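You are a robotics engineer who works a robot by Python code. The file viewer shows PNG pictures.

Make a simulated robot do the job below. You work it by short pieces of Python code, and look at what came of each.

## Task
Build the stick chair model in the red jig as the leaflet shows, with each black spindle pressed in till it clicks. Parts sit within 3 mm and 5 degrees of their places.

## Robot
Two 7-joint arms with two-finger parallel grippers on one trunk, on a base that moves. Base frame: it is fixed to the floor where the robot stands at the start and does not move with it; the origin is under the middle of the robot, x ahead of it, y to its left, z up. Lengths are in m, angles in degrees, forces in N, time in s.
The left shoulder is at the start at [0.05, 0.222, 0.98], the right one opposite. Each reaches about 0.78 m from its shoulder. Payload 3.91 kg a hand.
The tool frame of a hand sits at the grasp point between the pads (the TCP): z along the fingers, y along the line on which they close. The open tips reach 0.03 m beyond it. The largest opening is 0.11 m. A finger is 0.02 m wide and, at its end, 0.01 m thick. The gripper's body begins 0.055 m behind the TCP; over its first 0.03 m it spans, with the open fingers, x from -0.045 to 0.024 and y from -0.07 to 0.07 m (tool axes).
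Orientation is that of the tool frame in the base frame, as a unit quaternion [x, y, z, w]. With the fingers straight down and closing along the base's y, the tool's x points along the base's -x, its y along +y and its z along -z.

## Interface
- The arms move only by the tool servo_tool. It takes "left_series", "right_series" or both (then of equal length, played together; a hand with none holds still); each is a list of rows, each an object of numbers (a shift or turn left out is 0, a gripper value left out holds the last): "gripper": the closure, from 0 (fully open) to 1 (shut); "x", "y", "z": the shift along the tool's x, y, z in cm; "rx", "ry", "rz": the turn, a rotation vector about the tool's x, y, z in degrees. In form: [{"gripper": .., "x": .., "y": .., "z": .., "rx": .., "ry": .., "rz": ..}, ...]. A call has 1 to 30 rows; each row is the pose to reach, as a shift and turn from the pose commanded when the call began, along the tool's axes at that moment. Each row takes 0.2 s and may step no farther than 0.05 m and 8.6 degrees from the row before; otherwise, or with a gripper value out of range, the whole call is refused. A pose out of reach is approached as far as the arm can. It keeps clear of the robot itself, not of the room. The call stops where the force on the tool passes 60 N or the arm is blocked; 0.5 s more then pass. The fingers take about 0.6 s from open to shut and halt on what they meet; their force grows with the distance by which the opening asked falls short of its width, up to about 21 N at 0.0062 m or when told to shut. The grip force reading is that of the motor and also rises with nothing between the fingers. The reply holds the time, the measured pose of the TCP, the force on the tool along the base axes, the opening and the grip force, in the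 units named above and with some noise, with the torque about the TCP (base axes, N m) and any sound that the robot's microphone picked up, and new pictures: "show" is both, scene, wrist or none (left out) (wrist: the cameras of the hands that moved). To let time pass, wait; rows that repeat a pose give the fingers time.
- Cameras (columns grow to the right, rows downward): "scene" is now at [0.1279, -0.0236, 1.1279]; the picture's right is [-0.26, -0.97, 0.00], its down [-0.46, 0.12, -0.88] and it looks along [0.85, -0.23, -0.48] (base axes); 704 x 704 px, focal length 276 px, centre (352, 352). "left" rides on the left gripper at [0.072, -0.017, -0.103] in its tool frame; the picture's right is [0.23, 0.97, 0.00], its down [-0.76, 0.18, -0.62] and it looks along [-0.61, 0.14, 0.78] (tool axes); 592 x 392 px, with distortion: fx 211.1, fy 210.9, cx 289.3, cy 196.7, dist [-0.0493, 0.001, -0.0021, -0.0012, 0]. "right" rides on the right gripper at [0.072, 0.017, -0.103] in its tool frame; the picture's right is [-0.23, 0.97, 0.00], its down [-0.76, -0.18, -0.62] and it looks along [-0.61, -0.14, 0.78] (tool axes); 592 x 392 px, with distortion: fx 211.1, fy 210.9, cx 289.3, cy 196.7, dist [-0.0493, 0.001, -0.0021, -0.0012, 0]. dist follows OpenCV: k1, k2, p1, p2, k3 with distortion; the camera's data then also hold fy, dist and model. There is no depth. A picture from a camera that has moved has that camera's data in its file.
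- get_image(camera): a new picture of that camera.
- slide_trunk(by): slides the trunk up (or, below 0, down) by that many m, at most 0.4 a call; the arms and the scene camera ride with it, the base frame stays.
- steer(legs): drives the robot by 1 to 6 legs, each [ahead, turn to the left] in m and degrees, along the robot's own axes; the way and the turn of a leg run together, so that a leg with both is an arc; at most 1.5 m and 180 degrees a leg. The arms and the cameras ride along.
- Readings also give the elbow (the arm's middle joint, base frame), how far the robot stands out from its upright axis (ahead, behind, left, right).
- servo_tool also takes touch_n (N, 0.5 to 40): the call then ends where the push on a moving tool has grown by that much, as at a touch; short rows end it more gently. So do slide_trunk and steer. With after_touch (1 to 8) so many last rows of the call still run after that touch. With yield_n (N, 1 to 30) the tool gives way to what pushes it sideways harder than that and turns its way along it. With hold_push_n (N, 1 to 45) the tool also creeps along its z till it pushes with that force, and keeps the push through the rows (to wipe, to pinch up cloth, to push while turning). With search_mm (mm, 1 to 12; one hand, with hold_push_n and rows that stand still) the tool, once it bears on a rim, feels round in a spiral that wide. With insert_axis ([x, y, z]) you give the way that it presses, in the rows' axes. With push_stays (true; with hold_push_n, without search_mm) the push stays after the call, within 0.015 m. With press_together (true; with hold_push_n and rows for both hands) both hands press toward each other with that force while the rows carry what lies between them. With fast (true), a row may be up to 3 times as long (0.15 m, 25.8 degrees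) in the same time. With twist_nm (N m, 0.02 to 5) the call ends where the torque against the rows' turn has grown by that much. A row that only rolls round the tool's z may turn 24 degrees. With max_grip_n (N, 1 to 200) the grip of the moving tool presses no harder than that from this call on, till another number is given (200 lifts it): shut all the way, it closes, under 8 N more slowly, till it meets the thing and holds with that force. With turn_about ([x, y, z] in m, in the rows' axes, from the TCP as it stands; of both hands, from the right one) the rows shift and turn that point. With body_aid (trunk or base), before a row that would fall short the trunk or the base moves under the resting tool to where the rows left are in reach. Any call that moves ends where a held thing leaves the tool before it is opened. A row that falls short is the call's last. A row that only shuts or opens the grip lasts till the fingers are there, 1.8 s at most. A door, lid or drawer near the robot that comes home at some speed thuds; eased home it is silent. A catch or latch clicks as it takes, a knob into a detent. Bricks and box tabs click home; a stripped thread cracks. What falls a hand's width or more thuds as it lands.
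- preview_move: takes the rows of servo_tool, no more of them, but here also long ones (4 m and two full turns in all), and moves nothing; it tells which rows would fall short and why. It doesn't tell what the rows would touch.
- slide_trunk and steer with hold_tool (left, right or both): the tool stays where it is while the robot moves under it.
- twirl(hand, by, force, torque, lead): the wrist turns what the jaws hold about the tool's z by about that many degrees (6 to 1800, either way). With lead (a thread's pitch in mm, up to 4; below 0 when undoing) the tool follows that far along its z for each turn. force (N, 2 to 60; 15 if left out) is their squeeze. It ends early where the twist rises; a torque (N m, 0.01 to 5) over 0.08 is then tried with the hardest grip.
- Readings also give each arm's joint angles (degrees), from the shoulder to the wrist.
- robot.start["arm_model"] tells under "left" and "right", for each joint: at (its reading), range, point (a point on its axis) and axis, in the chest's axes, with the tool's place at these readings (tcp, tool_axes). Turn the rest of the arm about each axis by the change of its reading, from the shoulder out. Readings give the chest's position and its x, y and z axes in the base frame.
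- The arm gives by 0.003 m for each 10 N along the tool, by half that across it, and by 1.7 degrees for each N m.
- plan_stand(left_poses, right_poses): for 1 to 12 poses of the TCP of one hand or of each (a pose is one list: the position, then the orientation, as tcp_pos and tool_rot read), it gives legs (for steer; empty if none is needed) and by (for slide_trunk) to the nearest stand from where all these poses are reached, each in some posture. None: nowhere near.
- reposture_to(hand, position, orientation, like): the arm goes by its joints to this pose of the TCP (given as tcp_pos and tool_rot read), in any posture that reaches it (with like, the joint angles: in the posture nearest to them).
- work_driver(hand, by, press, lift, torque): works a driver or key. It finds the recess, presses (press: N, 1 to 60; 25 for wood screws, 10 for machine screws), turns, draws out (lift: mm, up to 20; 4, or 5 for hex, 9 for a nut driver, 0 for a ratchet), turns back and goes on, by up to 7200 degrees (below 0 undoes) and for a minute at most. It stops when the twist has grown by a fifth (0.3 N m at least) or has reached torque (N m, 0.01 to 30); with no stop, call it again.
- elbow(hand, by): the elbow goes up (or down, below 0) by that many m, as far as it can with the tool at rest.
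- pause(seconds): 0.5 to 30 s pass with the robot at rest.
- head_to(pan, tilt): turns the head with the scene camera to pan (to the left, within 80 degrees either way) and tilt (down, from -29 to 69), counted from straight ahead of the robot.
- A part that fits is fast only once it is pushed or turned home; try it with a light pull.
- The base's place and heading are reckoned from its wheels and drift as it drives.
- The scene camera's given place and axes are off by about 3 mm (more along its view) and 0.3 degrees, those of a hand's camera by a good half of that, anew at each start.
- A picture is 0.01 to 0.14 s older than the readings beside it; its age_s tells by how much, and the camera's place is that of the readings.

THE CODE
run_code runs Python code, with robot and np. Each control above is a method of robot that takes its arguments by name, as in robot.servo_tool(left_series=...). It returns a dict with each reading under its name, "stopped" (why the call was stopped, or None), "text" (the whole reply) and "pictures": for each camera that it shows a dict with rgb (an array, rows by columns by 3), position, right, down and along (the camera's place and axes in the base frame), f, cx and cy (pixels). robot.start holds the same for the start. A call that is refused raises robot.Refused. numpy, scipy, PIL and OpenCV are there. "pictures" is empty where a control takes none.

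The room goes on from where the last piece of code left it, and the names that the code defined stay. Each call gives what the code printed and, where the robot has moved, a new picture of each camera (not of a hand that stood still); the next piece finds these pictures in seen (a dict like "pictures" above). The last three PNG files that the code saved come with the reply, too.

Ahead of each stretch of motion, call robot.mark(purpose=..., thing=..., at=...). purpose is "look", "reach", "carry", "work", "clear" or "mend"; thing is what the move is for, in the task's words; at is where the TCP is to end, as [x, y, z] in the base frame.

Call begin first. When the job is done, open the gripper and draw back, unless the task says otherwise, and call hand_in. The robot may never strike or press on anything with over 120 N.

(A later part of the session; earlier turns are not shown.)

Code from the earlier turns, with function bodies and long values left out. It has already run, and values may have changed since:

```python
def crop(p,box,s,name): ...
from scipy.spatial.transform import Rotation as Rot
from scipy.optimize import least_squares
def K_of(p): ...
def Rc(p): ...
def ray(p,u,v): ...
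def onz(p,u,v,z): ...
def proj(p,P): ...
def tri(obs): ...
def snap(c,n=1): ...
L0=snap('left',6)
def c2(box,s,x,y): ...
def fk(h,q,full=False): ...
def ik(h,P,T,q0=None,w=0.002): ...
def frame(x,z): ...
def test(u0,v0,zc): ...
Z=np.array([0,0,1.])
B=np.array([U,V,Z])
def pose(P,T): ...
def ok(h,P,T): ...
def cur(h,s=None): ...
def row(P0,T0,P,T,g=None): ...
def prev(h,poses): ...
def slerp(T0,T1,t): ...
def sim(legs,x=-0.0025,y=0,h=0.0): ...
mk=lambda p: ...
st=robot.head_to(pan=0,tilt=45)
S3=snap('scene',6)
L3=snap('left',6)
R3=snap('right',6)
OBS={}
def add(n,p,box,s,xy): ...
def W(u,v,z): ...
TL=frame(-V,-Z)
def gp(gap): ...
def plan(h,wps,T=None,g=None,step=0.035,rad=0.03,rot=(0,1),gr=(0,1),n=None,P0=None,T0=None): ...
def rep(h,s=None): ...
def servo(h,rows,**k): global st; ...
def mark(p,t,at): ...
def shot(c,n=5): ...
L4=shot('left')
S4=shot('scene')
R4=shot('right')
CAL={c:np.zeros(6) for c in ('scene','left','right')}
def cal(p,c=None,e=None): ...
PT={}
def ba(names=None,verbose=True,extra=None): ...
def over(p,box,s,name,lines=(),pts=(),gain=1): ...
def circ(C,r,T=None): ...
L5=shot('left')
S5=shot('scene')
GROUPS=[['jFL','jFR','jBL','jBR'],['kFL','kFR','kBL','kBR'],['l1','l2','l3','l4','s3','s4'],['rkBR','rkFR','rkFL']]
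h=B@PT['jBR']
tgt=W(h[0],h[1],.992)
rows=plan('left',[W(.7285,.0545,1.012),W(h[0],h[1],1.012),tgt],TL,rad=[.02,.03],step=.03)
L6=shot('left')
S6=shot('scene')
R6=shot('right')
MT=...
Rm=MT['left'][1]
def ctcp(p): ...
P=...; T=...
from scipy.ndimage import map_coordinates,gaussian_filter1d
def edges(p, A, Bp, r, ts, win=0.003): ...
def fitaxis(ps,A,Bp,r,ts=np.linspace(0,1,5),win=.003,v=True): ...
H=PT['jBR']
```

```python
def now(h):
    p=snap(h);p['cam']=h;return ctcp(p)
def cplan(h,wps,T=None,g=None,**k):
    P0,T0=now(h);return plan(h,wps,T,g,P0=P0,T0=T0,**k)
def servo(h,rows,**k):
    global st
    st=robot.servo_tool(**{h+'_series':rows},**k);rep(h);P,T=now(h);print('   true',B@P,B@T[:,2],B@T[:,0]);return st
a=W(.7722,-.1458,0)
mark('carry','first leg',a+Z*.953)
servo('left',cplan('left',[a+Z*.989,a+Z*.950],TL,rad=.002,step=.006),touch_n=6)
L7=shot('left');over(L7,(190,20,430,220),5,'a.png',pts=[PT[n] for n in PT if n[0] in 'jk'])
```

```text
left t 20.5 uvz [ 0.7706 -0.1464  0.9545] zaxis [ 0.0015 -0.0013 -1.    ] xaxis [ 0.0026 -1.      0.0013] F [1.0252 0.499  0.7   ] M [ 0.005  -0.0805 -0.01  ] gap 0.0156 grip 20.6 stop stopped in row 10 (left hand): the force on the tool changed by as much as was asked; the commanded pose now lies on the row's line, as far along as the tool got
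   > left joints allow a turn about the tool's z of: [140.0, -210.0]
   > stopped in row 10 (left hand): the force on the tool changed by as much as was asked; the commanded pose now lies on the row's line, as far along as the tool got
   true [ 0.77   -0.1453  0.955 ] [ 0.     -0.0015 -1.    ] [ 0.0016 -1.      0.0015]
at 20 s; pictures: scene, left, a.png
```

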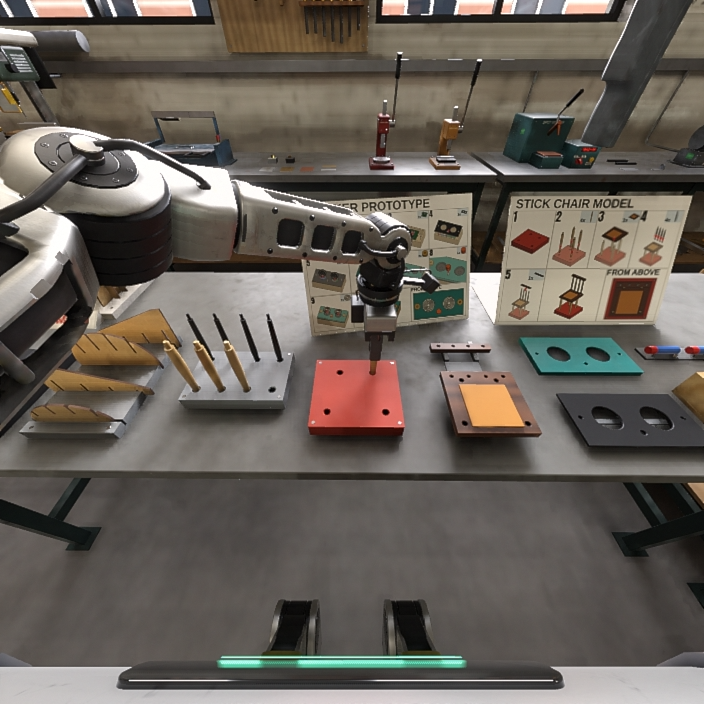

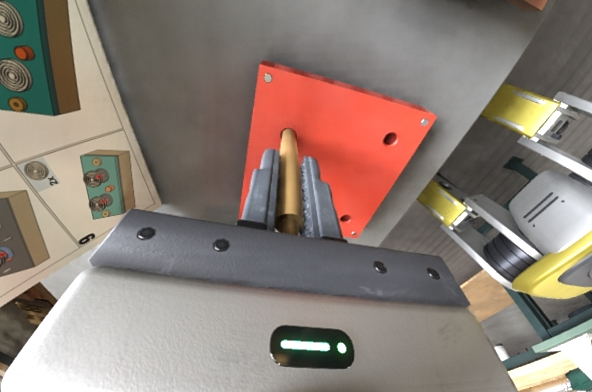

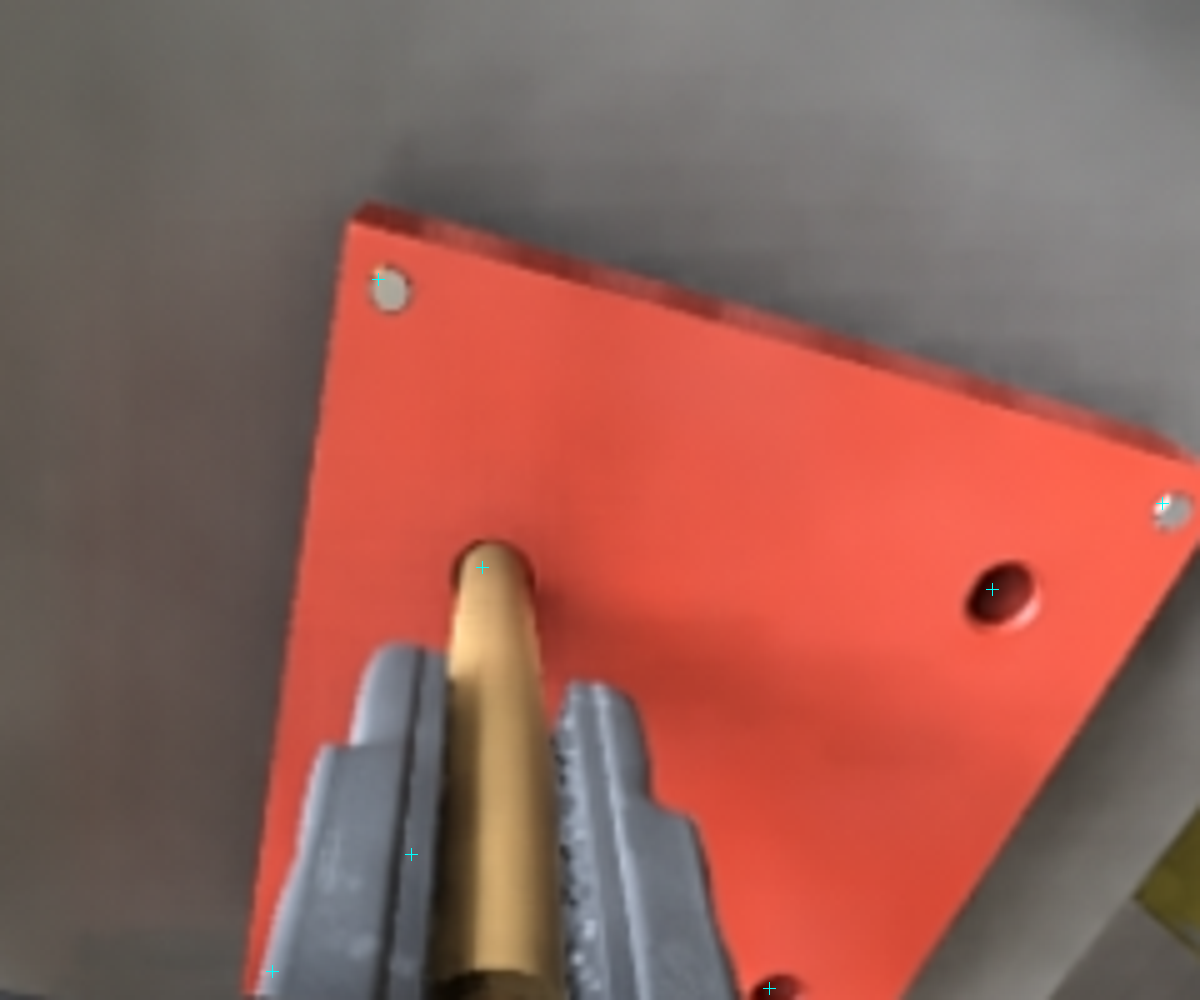

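```python
def fuse(p):
    if p['cam']=='scene' or p.get('fused'):return p
    t,Rm=MT[p['cam']];P1,T1=ctcp(p);P2,T2=p['tcp'];T=slerp(T1,T2,.5)
    p['position']=(p['position']+P2+T@t)/2;p['right'],p['down'],p['along']=(T@Rm).T;p['fused']=True;p.pop('e',None);return p
L3['tcp']=(np.array([0.717,-0.1181,1.332]),Rot.from_quat([0.093,0.996,0,0]).as_matrix());R3['tcp']=R4['tcp']
for p in (L3,R3,L4,L5,L6,L7,R4,R6):fuse(p)
def shot(c,n=5):
    p=snap(c,n);p['cam']=c
    if c!='scene':p['tcp']=cur(c);fuse(p)
    return p
def now(h): return ctcp(shot(h,1))
import inspect
def ba(names=None,verbose=True,extra=None):
    names=[n for n in (names or OBS) if len(OBS[n])>=2];cams=list(CAL)
    pics=list({id(o[0]):o[0] for n in names for o in OBS[n]}.values())
    per=[(p,[i for i,n in enumerate(names) for o in OBS[n] if o[0] is p],np.array([o[1:3] for n in names for o in OBS[n] if o[0] is p])) for p in pics]
    X0=np.array([tri([(cal(o[0]),o[1],o[2]) for o in OBS[n]])[0] for n in names])*1e3
    k=18+6*len(pics)
    def f(x):
        X=x[k:].reshape(-1,3)*1e-3;r=[]
        for j,(p,idx,uv) in enumerate(per):
            i=cams.index(p['cam']);r.append(((proj(cal(p,x[6*i:6*i+6],x[18+6*j:24+6*j]),X[idx])-uv)/.25).ravel())
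        r.append(x[:18]/np.array([3,3,5,.3,.3,.3]+[1.7,1.7,2.5,.22,.22,.18]*2))
        r.append(x[18:k]/np.tile([.6,.6,.6,.06,.06,.06],len(pics)))
        for g in GROUPS:
            z=np.array([X[names.index(n),2] for n in g if n in names]);r.append((z-z.mean())/.0002 if len(z) else [])
        if extra: r.append(extra(dict(zip(names,X)),x,pics))
        return np.concatenate(r)
    s=least_squares(f,np.r_[np.concatenate([CAL[c] for c in cams]),np.zeros(6*len(pics)),X0.ravel()],loss='soft_l1',f_scale=2,max_nfev=20,x_scale='jac')
    for i,c in enumerate(cams):CAL[c]=s.x[6*i:6*i+6];print(c,CAL[c])
    for j,p in enumerate(pics):p['e']=s.x[18+6*j:24+6*j]
    sd=np.sqrt(np.diag(np.linalg.inv(s.jac.T@s.jac)))[k:].reshape(-1,3)
    print('rms',np.sqrt(np.mean(s.fun**2)))
    for n,X,d in zip(names,s.x[k:].reshape(-1,3)*1e-3,sd):
        PT[n]=X
        if verbose is True or n in (verbose or []):print(n,B@X,d.round(1),len(OBS[n]))
for n,xy in {'kBR':(390,289),'kFR':(1171,511),'jFR':(1003,598),'jBR':(493,579)}.items(): add(n,L7,(190,20),5,xy)
ba()
def vtcp(p): return ctcp(cal(p,np.zeros(6)))
for p in (L4,L5,L6,L7):
    P,T=vtcp(p);print(p['e'],B@P,B@T[:,2])
```

```text
scene [ 1.2213 -2.3599 -2.2362 -0.2525  0.0183  0.1671]
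left [ 0.3405 -3.3951 -0.2299 -0.2064  0.0345  0.0733]
right [ 1.7524  0.4708 -1.3457  0.2188  0.0847  0.1261]
rms 0.7295632049572427
jFL [ 0.6779 -0.0558  0.868 ] [0.7 0.7 1.9] 5
jFR [ 0.6765 -0.164   0.8681] [0.7 0.7 1.9] 5
jBL [ 0.7724 -0.0767  0.868 ] [0.8 0.8 1.9] 3
jBR [ 0.7714 -0.1452  0.868 ] [0.7 0.7 1.9] 5
kFL [ 0.6556 -0.0325  0.8678] [0.7 0.7 1.9] 6
kFR [ 0.6543 -0.1866  0.8677] [0.8 0.8 1.9] 5
kBL [ 0.7992 -0.0334  0.8678] [0.7 0.7 1.9] 4
kBR [ 0.7982 -0.1882  0.8679] [0.7 0.8 1.9] 5
rkBR [0.8248 0.0368 0.8685] [0.7 0.7 2. ] 5
rkFR [0.7113 0.0377 0.8685] [0.7 0.7 2. ] 5
rkFL [0.7127 0.2211 0.8685] [1. 1. 2.] 3
L1 [0.7294 0.204  0.9964] [0.9 1.  2. ] 3
L2 [0.7292 0.1543 0.9956] [0.9 0.9 1.9] 3
L3 [0.7284 0.1041 0.9965] [0.7 0.7 1.8] 4
L4 [0.7282 0.0542 0.9957] [0.7 0.7 1.8] 4
S1 [0.8084 0.203  0.9927] [1.1 1.  2.1] 3
S2 [0.8087 0.1539 0.9914] [1.  0.9 2. ] 3
S3 [0.8088 0.1041 0.9905] [0.8 0.8 1.9] 4
S4 [0.8082 0.054  0.9909] [0.8 0.7 2. ] 4
l1 [0.7295 0.2049 0.8692] [0.9 0.9 2. ] 3
l2 [0.7291 0.155  0.8692] [0.9 0.9 2. ] 3
l3 [0.7291 0.105  0.8692] [0.9 0.8 2. ] 3
l4 [0.7285 0.0543 0.8692] [0.7 0.7 2. ] 5
s1 [0.8082 0.2011 0.8725] [1.3 1.2 2.4] 3
s3 [0.8084 0.1036 0.8691] [0.8 0.7 2. ] 5
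s4 [0.8076 0.0535 0.8692] [0.7 0.7 2. ] 5
[ 0.1147 -0.5405 -0.0868  0.0176  0.0278 -0.0231] [0.7322 0.0547 1.0379] [-0.0041  0.0018 -1.    ]
[ 0.4033  0.2766  0.2219 -0.01    0.0174 -0.0074] [0.7284 0.0543 0.954 ] [ 0.0058  0.0007 -1.    ]
[ 0.024   0.4713  0.1164 -0.0254 -0.0098  0.015 ] [ 0.771  -0.1441  0.9943] [-0.0013 -0.0011 -1.    ]
[-0.5555 -0.4937 -0.1807  0.0201 -0.0161  0.0082] [ 0.771  -0.1462  0.9546] [ 0.001  -0.0017 -1.    ]
at 20 s; pictures: none, as the robot has not moved
```

```python
CMD={'left':(W(.7710,-.1461,.9546),slerp(TL,vtcp(L7)[1],.5))}
def rowpose(P0,T0,r): return P0+T0@np.array([r['x'],r['y'],r['z']])/100,T0@Rot.from_rotvec(np.radians([r['rx'],r['ry'],r['rz']])).as_matrix()
def cplan(h,wps,T=None,g=None,**k): return plan(h,wps,T,g,P0=CMD[h][0],T0=CMD[h][1],**k)
def servo(h,rows,**k):
    global st
    st=robot.servo_tool(**{h+'_series':rows},**k);rep(h);P,T=now(h)
    full=[dict(dict(x=0,y=0,z=0,rx=0,ry=0,rz=0),**r) for r in [{}]+rows]
    ps=[rowpose(*CMD[h],r) for r in full]
    if 'hold_push_n' in k or 'yield_n' in k: CMD[h]=(P,T)
    elif st['stopped']:
        c=[(a[0]+(b[0]-a[0])*t,slerp(a[1],b[1],t)) for a,b in zip(ps,ps[1:]) for t in np.linspace(0,1,21)]
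        CMD[h]=min(c,key=lambda x:np.linalg.norm(x[0]-P))
    else: CMD[h]=ps[-1]
    print('   fused',B@P,B@T[:,2],' cmd',B@CMD[h][0]);return st
def fetch(u,v,z,thing,last,zc=1.045,gap=.034):
    P=CMD['left'][0];top=P+Z*(zc-P[2])
    mark('clear',last,P)
    servo('left',[{'gripper':gp(gap)}])
    tgt=W(u,v,z);mark('reach',thing,tgt)
    rows=cplan('left',[top,W(u,v,max(1.045,zc-.03)),tgt],TL,rad=.02,step=.03)
    rows.append(dict(rows[-1],gripper=1.0));servo('left',rows)
fetch(.7287,.1043,.955,'second leg','first leg',zc=1.05)
L8=shot('left');S8=shot('scene')
over(L8,(150,0,430,260),5,'a.png',pts=[PT[n] for n in PT])
over(S8,(300,310,420,440),8,'b.png',pts=[PT[n] for n in PT if n[0] in 'jk']+[PT['jBR']+Z*.128])
```

```text
left t 21.1 uvz [ 0.7701 -0.1466  0.9542] zaxis [ 0.  0. -1.] xaxis [ 0.0026 -1.      0.    ] F [0.4039 1.094  0.    ] M [-0.0037  0.0197 -0.03  ] gap 0.0344 grip 0.2 stop None
   > left_mean force: [0.06, -0.14, -0.05]
   > right_mean force: [0.0, 0.02, -0.08]
   > left joints allow a turn about the tool's z of: [140.0, -210.0]
   fused [ 0.7702 -0.1463  0.9539] [-0.0003 -0.0009 -1.    ]  cmd [ 0.771  -0.1461  0.9546]
left t 25.8 uvz [0.7293 0.1056 0.9534] zaxis [ 0.  0. -1.] xaxis [ 0.0026 -1.      0.    ] F [0.2762 0.154  0.    ] M [-0.0005 -0.051   0.02  ] gap 0.0155 grip 21.0 stop None
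   > left joints allow a turn about the tool's z of: [130.0, -210.0]
   fused [0.7288 0.1052 0.9532] [-0.0007 -0.001  -1.    ]  cmd [0.7287 0.1043 0.955 ]
at 26 s; pictures: scene, left, a.png, b.png
```

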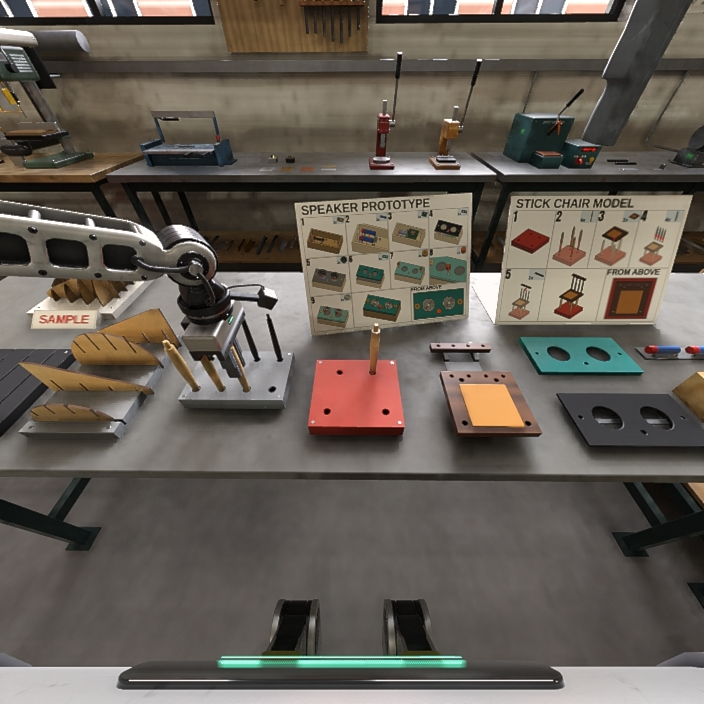

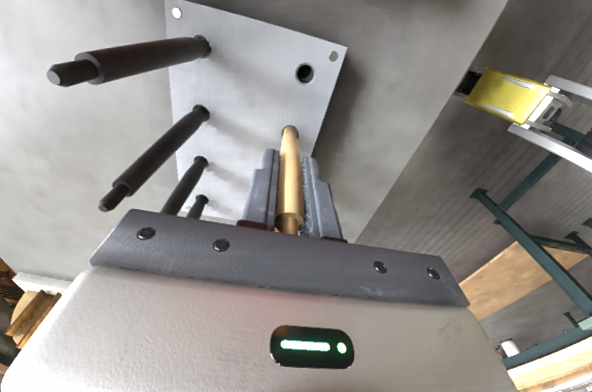

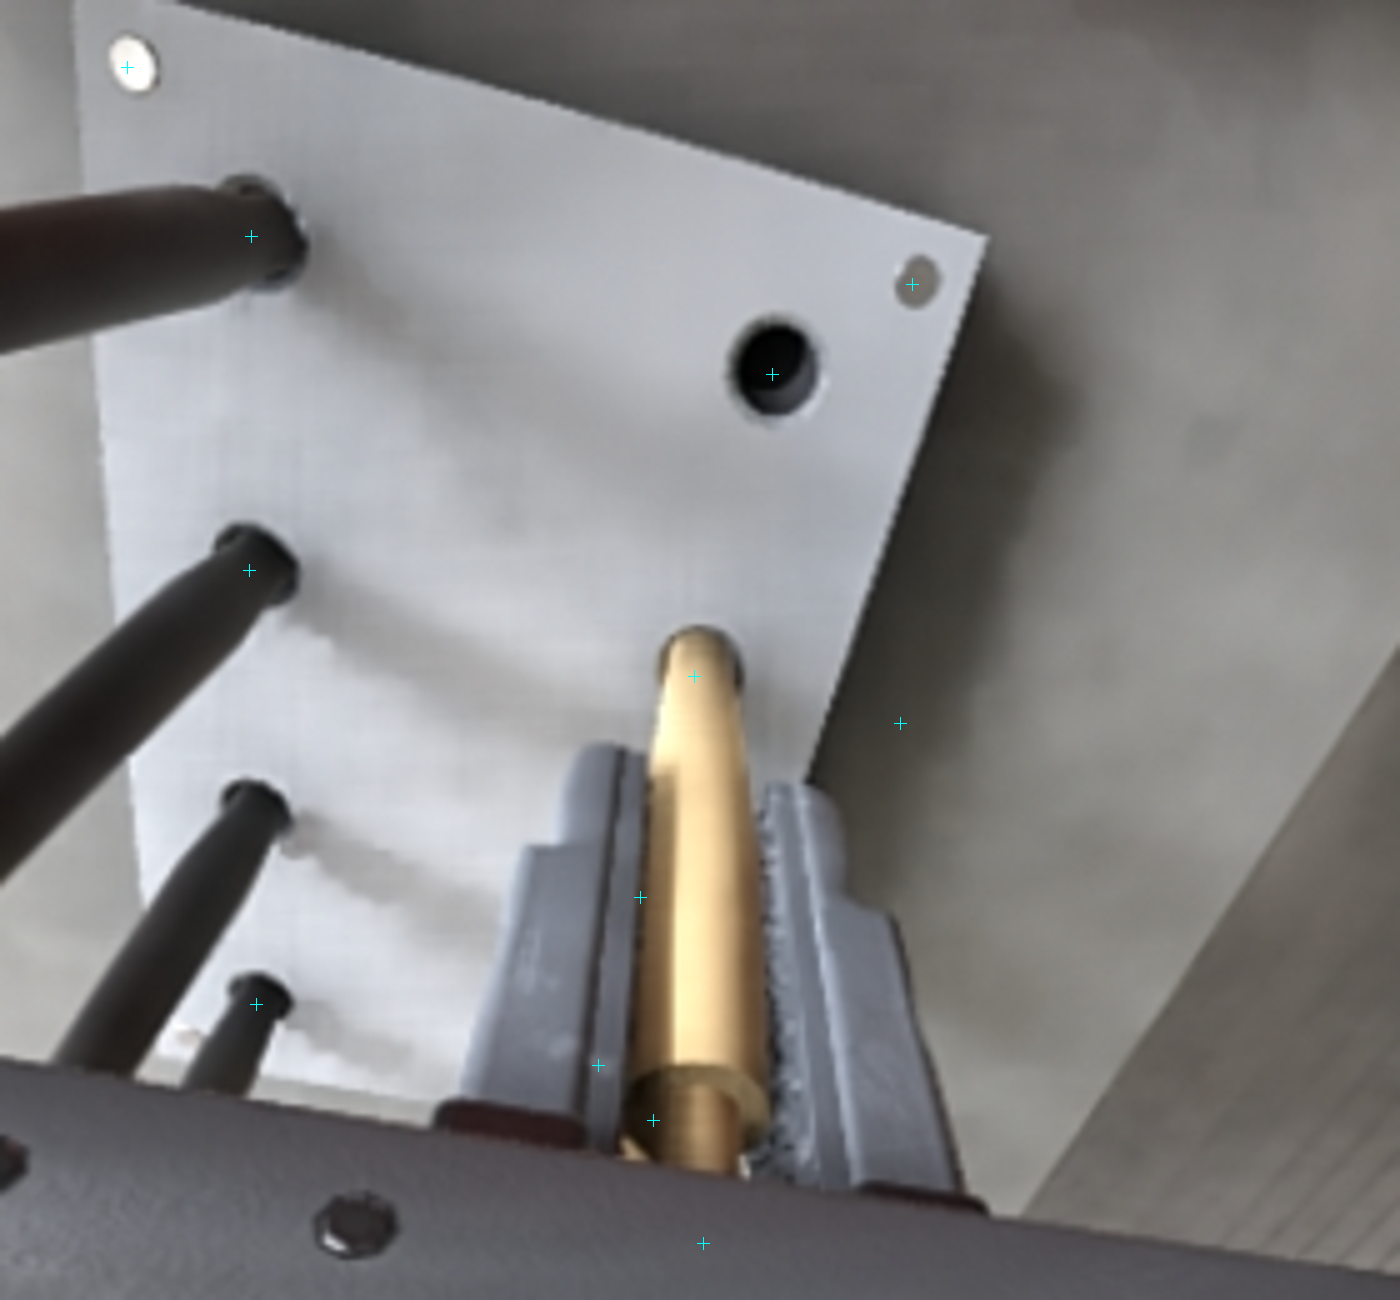

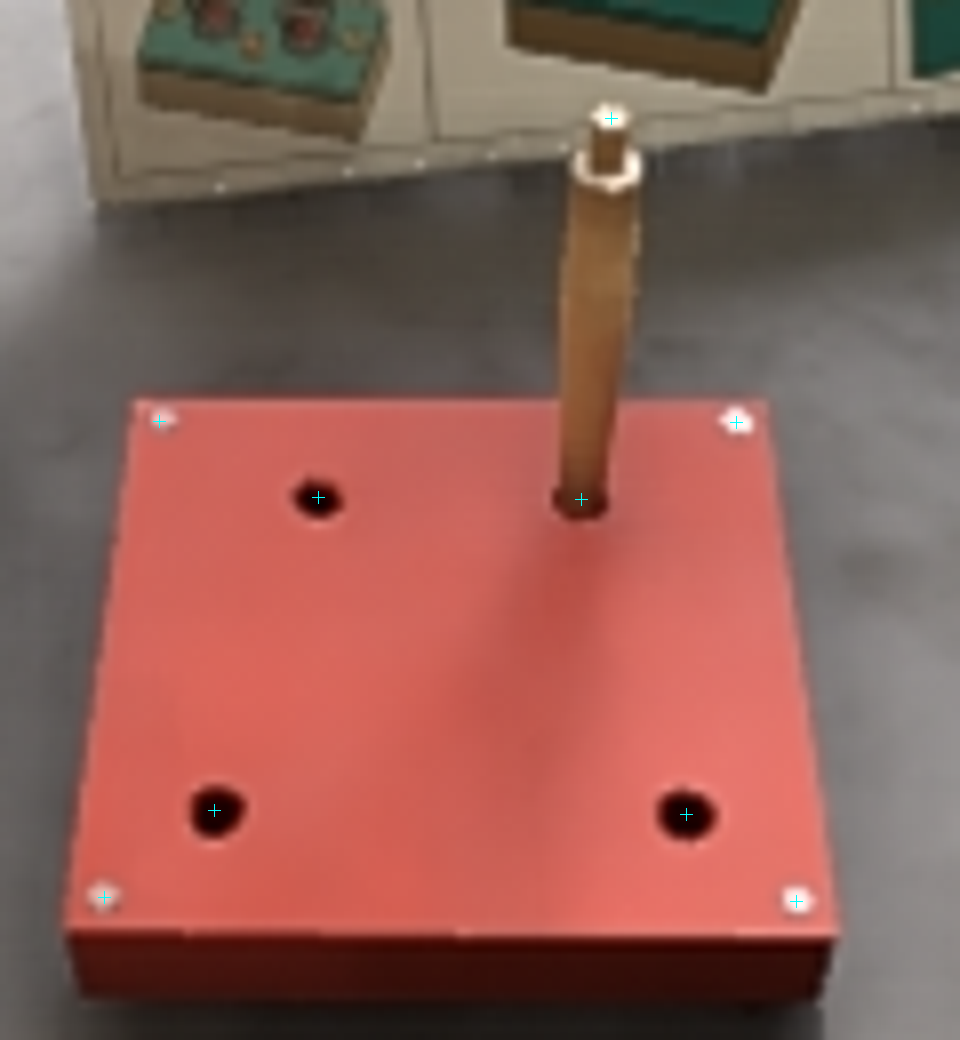

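```python
for n,xy in {'rkBR':(133,65),'rkFR':(917,282),'l4':(775,370),'s4':(259,233),'s3':(257,565),'s2':(255,811),'s1':(261,997),'l3':(700,669)}.items(): add(n,L8,(150,0),5,xy)
def carry_leg(hole,thing,du=0,dv=0):
    global Lh,Sh
    P=CMD['left'][0];h=B@PT[hole]+[du,dv,0];tgt=W(h[0],h[1],.993);mark('carry',thing,tgt)
    servo('left',cplan('left',[P+Z*(1.012-P[2]),W(h[0],h[1],1.012),tgt],TL,rad=[.02,.03],step=.03))
    Lh=shot('left');Sh=shot('scene');H=PT[hole]
    over(Lh,(190,20,430,220),5,'a.png',lines=[circ(H,.0065),circ(H+Z*.01,.005)],pts=[PT[n] for n in PT if n[0] in 'jk'])
    over(Sh,(300,310,420,440),8,'b.png',lines=[[H,H+Z*.09]],pts=[PT[n] for n in PT if n[0] in 'jk'])
    fitaxis([Sh],H+Z*.02,H+Z*.07,(.005,.007))
carry_leg('jFR','second leg',du=.0003,dv=.0004)
```

```text
left t 29.2 uvz [ 0.6776 -0.1639  0.9948] zaxis [ 0.  0. -1.] xaxis [ 0.0026 -1.      0.    ] F [ 0.4116 -0.024   0.4   ] M [-0.0056  0.0295 -0.04  ] gap 0.0155 grip 20.8 stop None
   > left joints allow a turn about the tool's z of: [160.0, -210.0]
   fused [ 0.6769 -0.164   0.994 ] [-0.0006 -0.001  -1.    ]  cmd [ 0.6768 -0.1636  0.993 ]
scene n [0.22 0.98 0.  ] off [-0.75 -1.   -0.7  -0.8  -0.7 ] w [10.9 10.4 11.6 12.4 13.6]
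at 29 s; pictures: scene, left, a.png, b.png
```

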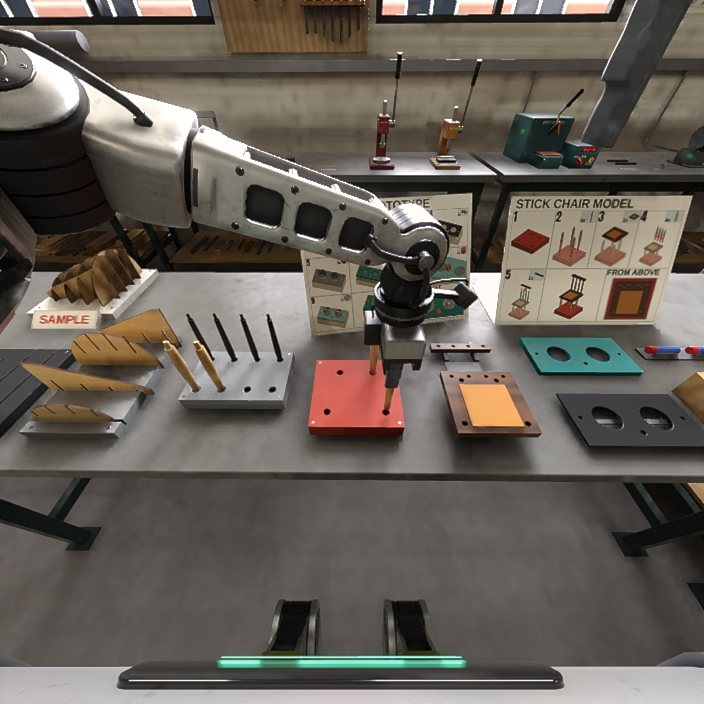

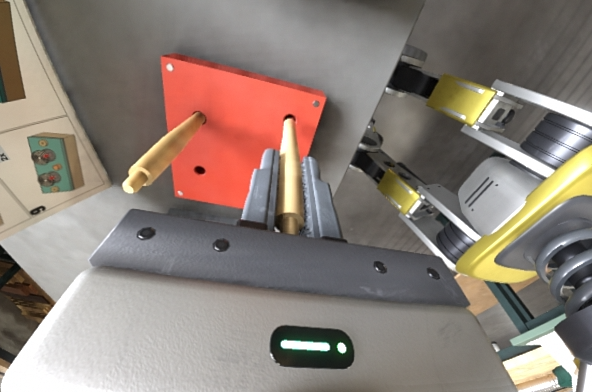

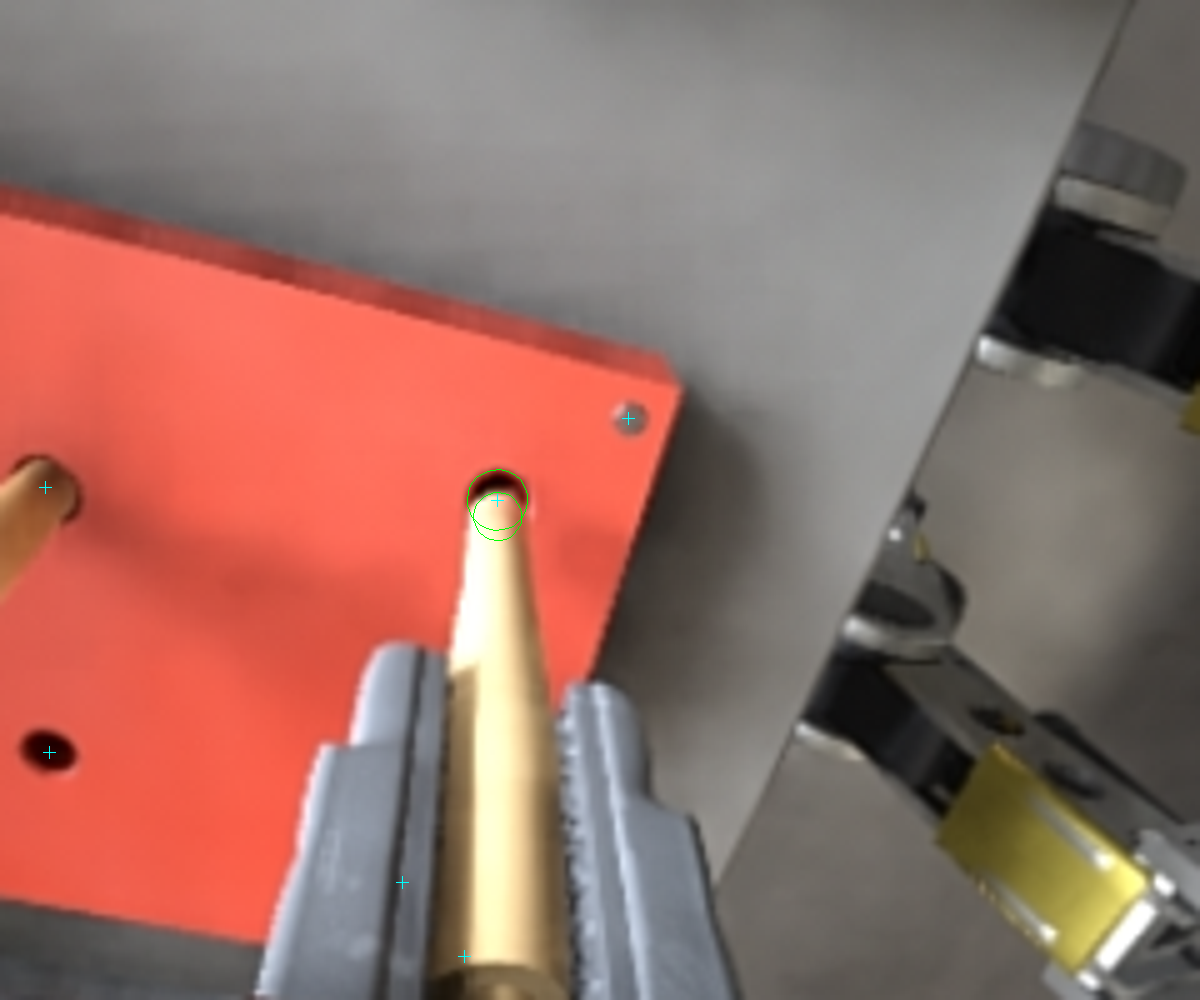

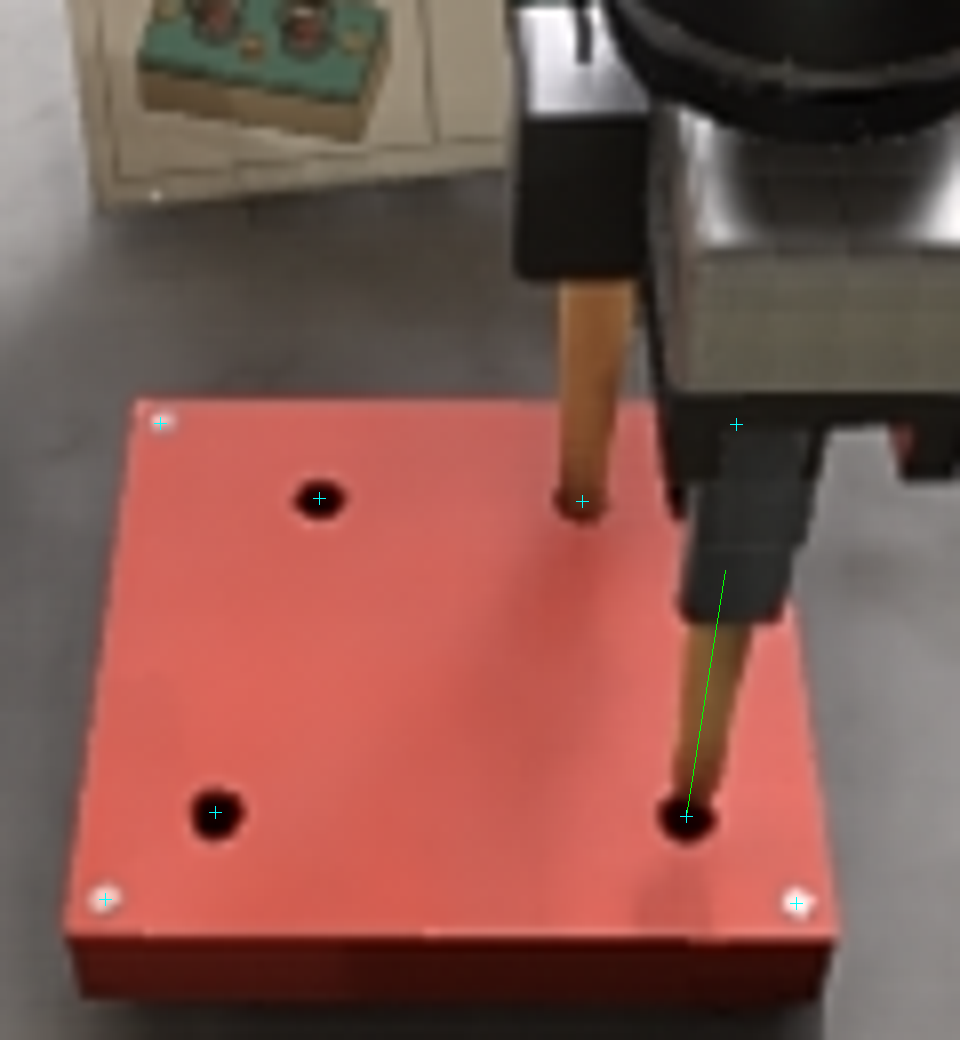

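```python
L9=Lh
for n,xy in {'kFR':(630,418),'jFR':(499,502),'jBR':(46,489),'jBL':(49,751)}.items(): add(n,L9,(190,20),5,xy)
def lower_leg(thing,du,dv):
    a=CMD['left'][0]*[1,1,0]+W(du,dv,0);mark('carry',thing,a+Z*.954)
    servo('left',cplan('left',[a+Z*.989,a+Z*.949],TL,rad=.002,step=.006),touch_n=6)
    return now('left')[0][2]<.9565
if lower_leg('second leg',0,.0007):
    L10=shot('left');over(L10,(110,20,390,220),4,'b.png',pts=[PT[n] for n in PT if n[0] in 'jk'])
    fetch(.7292,.1542,.955,'third leg','second leg',zc=1.05)
    L11=shot('left');over(L11,(150,0,430,260),5,'a.png',pts=[PT[n] for n in PT if n[0] in 'lsr'])
```

```text
left t 31.9 uvz [ 0.6765 -0.1633  0.9537] zaxis [ 0.  0. -1.] xaxis [ 0.0026 -1.      0.    ] F [0.0797 0.1168 0.7   ] M [ 0.0627 -0.0085  0.    ] gap 0.0155 grip 20.8 stop stopped in row 10 (left hand): the force on the tool changed by as much as was asked; the commanded pose now lies on the row's line, as far along as the tool got
   > left joints allow a turn about the tool's z of: [160.0, -200.0]
   > stopped in row 10 (left hand): the force on the tool changed by as much as was asked; the commanded pose now lies on the row's line, as far along as the tool got
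   fused [ 0.676  -0.1628  0.9543] [ 0.0001  0.0006 -1.    ]  cmd [ 0.6768 -0.1629  0.9543]
left t 32.4 uvz [ 0.6764 -0.1634  0.9536] zaxis [ 0.  0. -1.] xaxis [ 0.0026 -1.      0.    ] F [ 0.0131 -0.6081 -0.2   ] M [0.008  0.0117 0.04  ] gap 0.0343 grip 0.0 stop None
   > left_mean force: [0.08, 0.34, 0.46]
   > right_mean force: [0.05, -0.04, 0.02]
   > left joints allow a turn about the tool's z of: [160.0, -200.0]
   fused [ 0.6759 -0.1628  0.9542] [-0.      0.0006 -1.    ]  cmd [ 0.6768 -0.1629  0.9543]
left t 37.7 uvz [0.7299 0.1544 0.9555] zaxis [ 0.0013  0.0015 -1.    ] xaxis [-0.0002 -1.     -0.0015] F [-0.9106  1.0492 -0.1   ] M [ 0.0093 -0.0491  0.01  ] gap 0.0156 grip 21.1 stop None
   > left joints allow a turn about the tool's z of: [120.0, -220.0]
   fused [0.7293 0.1547 0.9553] [ 0.0003  0.0021 -1.    ]  cmd [0.7292 0.1542 0.955 ]
at 38 s; pictures: scene, left, b.png, a.png
```

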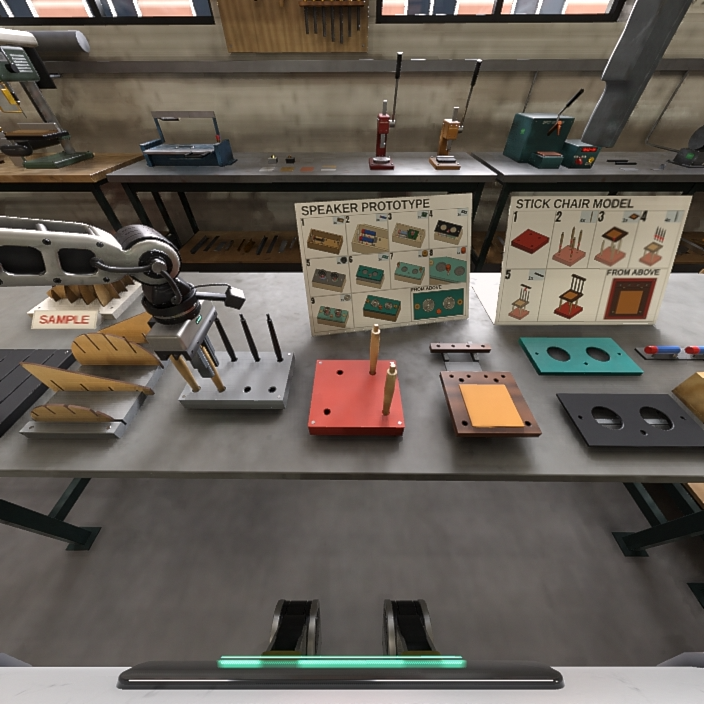

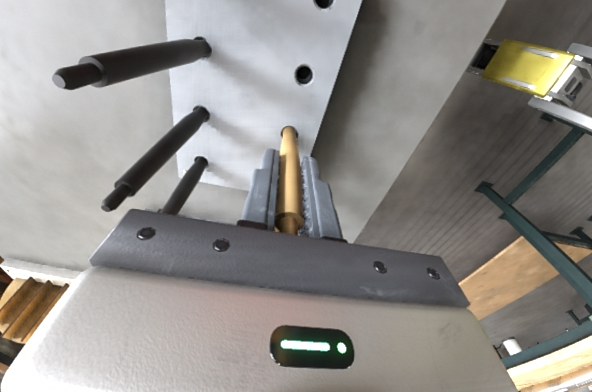

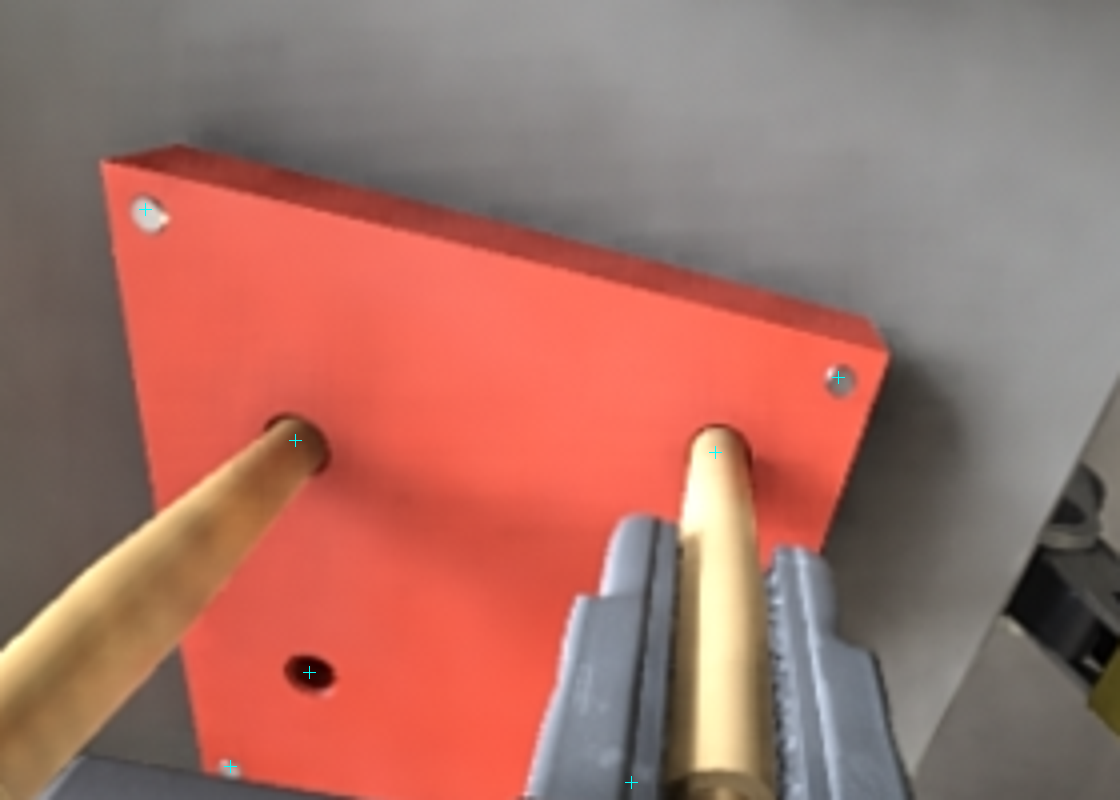

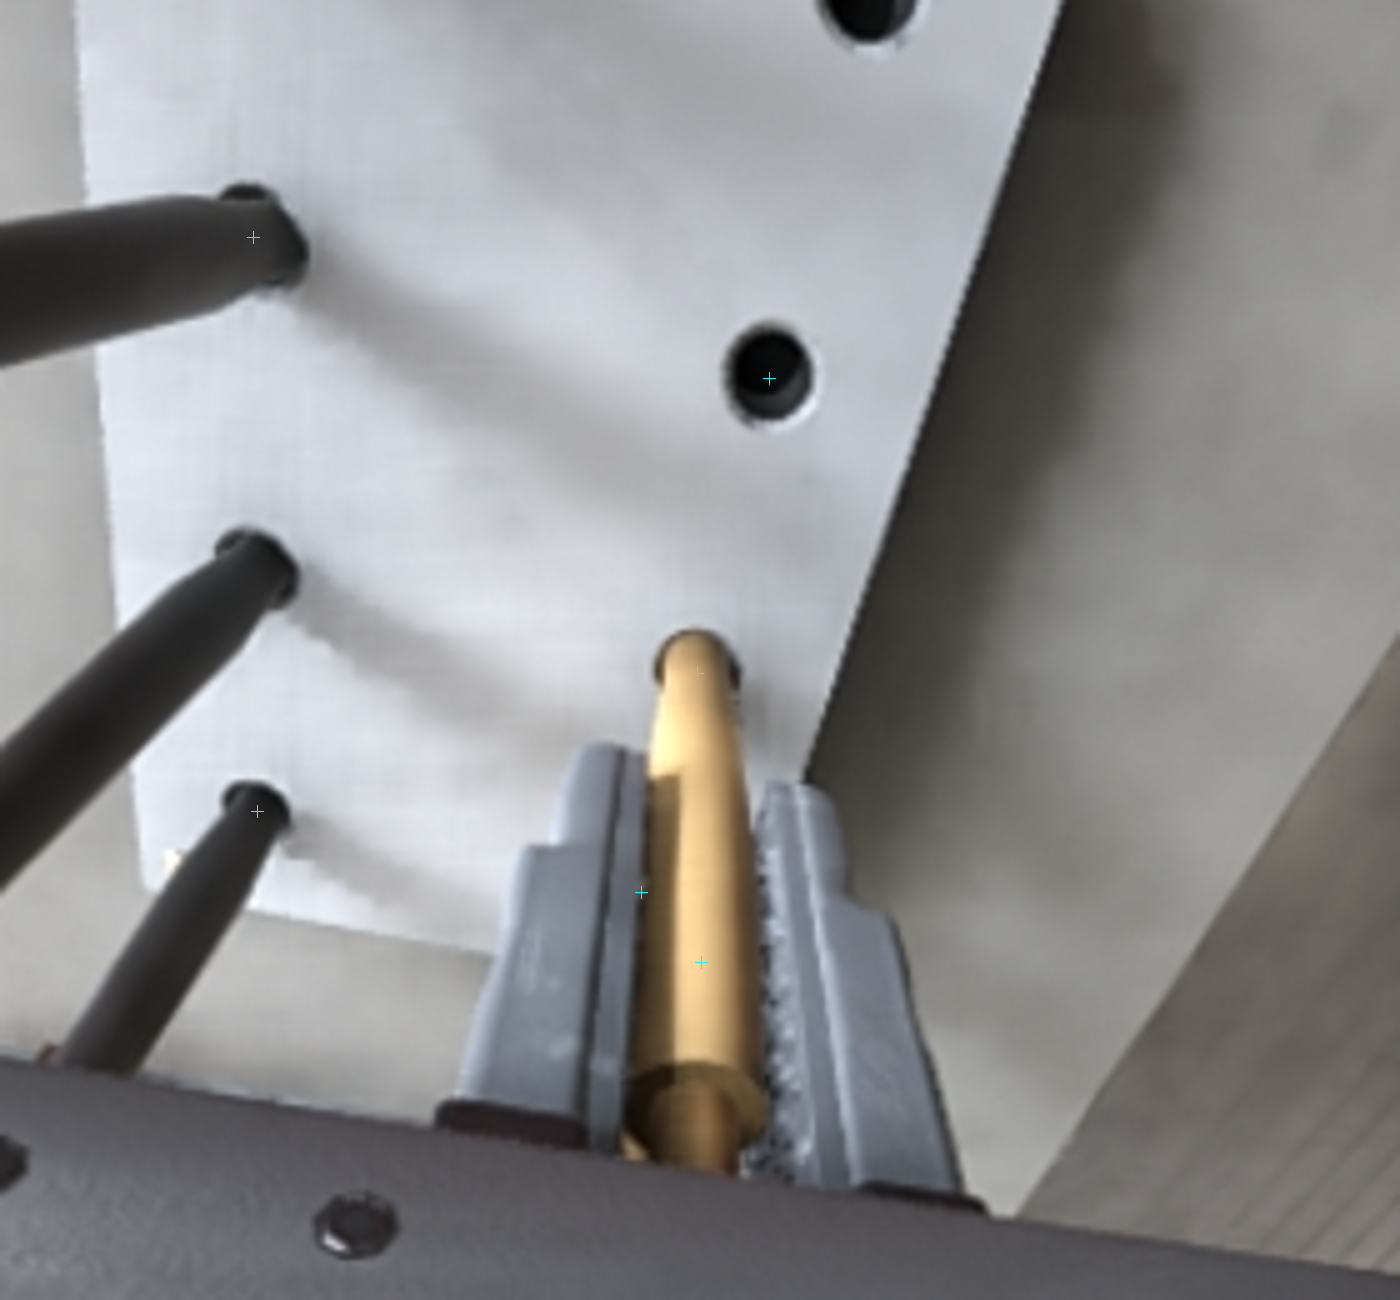

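```python
for n,xy in {'kFR':(840,380),'jFR':(719,456),'jBR':(297,444),'jBL':(310,675),'kBR':(149,215),'kBL':(230,768)}.items(): add(n,L10,(110,20),4,xy)
for n,xy in {'l3':(769,376),'s3':(260,238),'s2':(257,568),'s1':(256,812),'l2':(697,672)}.items(): add(n,L11,(150,0),5,xy)
carry_leg('jBL','third leg',du=0,dv=.0002)
```

```text
left t 40.7 uvz [ 0.7726 -0.0775  0.993 ] zaxis [ 0.0013  0.0015 -1.    ] xaxis [-0.0002 -1.     -0.0015] F [-0.4248  0.6321  0.    ] M [-0.0313  0.0043 -0.02  ] gap 0.0156 grip 21.1 stop None
   > left joints allow a turn about the tool's z of: [140.0, -220.0]
   fused [ 0.7729 -0.0771  0.993 ] [ 0.0001  0.0015 -1.    ]  cmd [ 0.7724 -0.0765  0.993 ]
scene n [-0.07  1.    0.  ] off [0.85 0.7  0.2  0.95 1.35] w [11.3 11.2  8.   9.7 11.1]
at 41 s; pictures: scene, left, a.png, b.png
```

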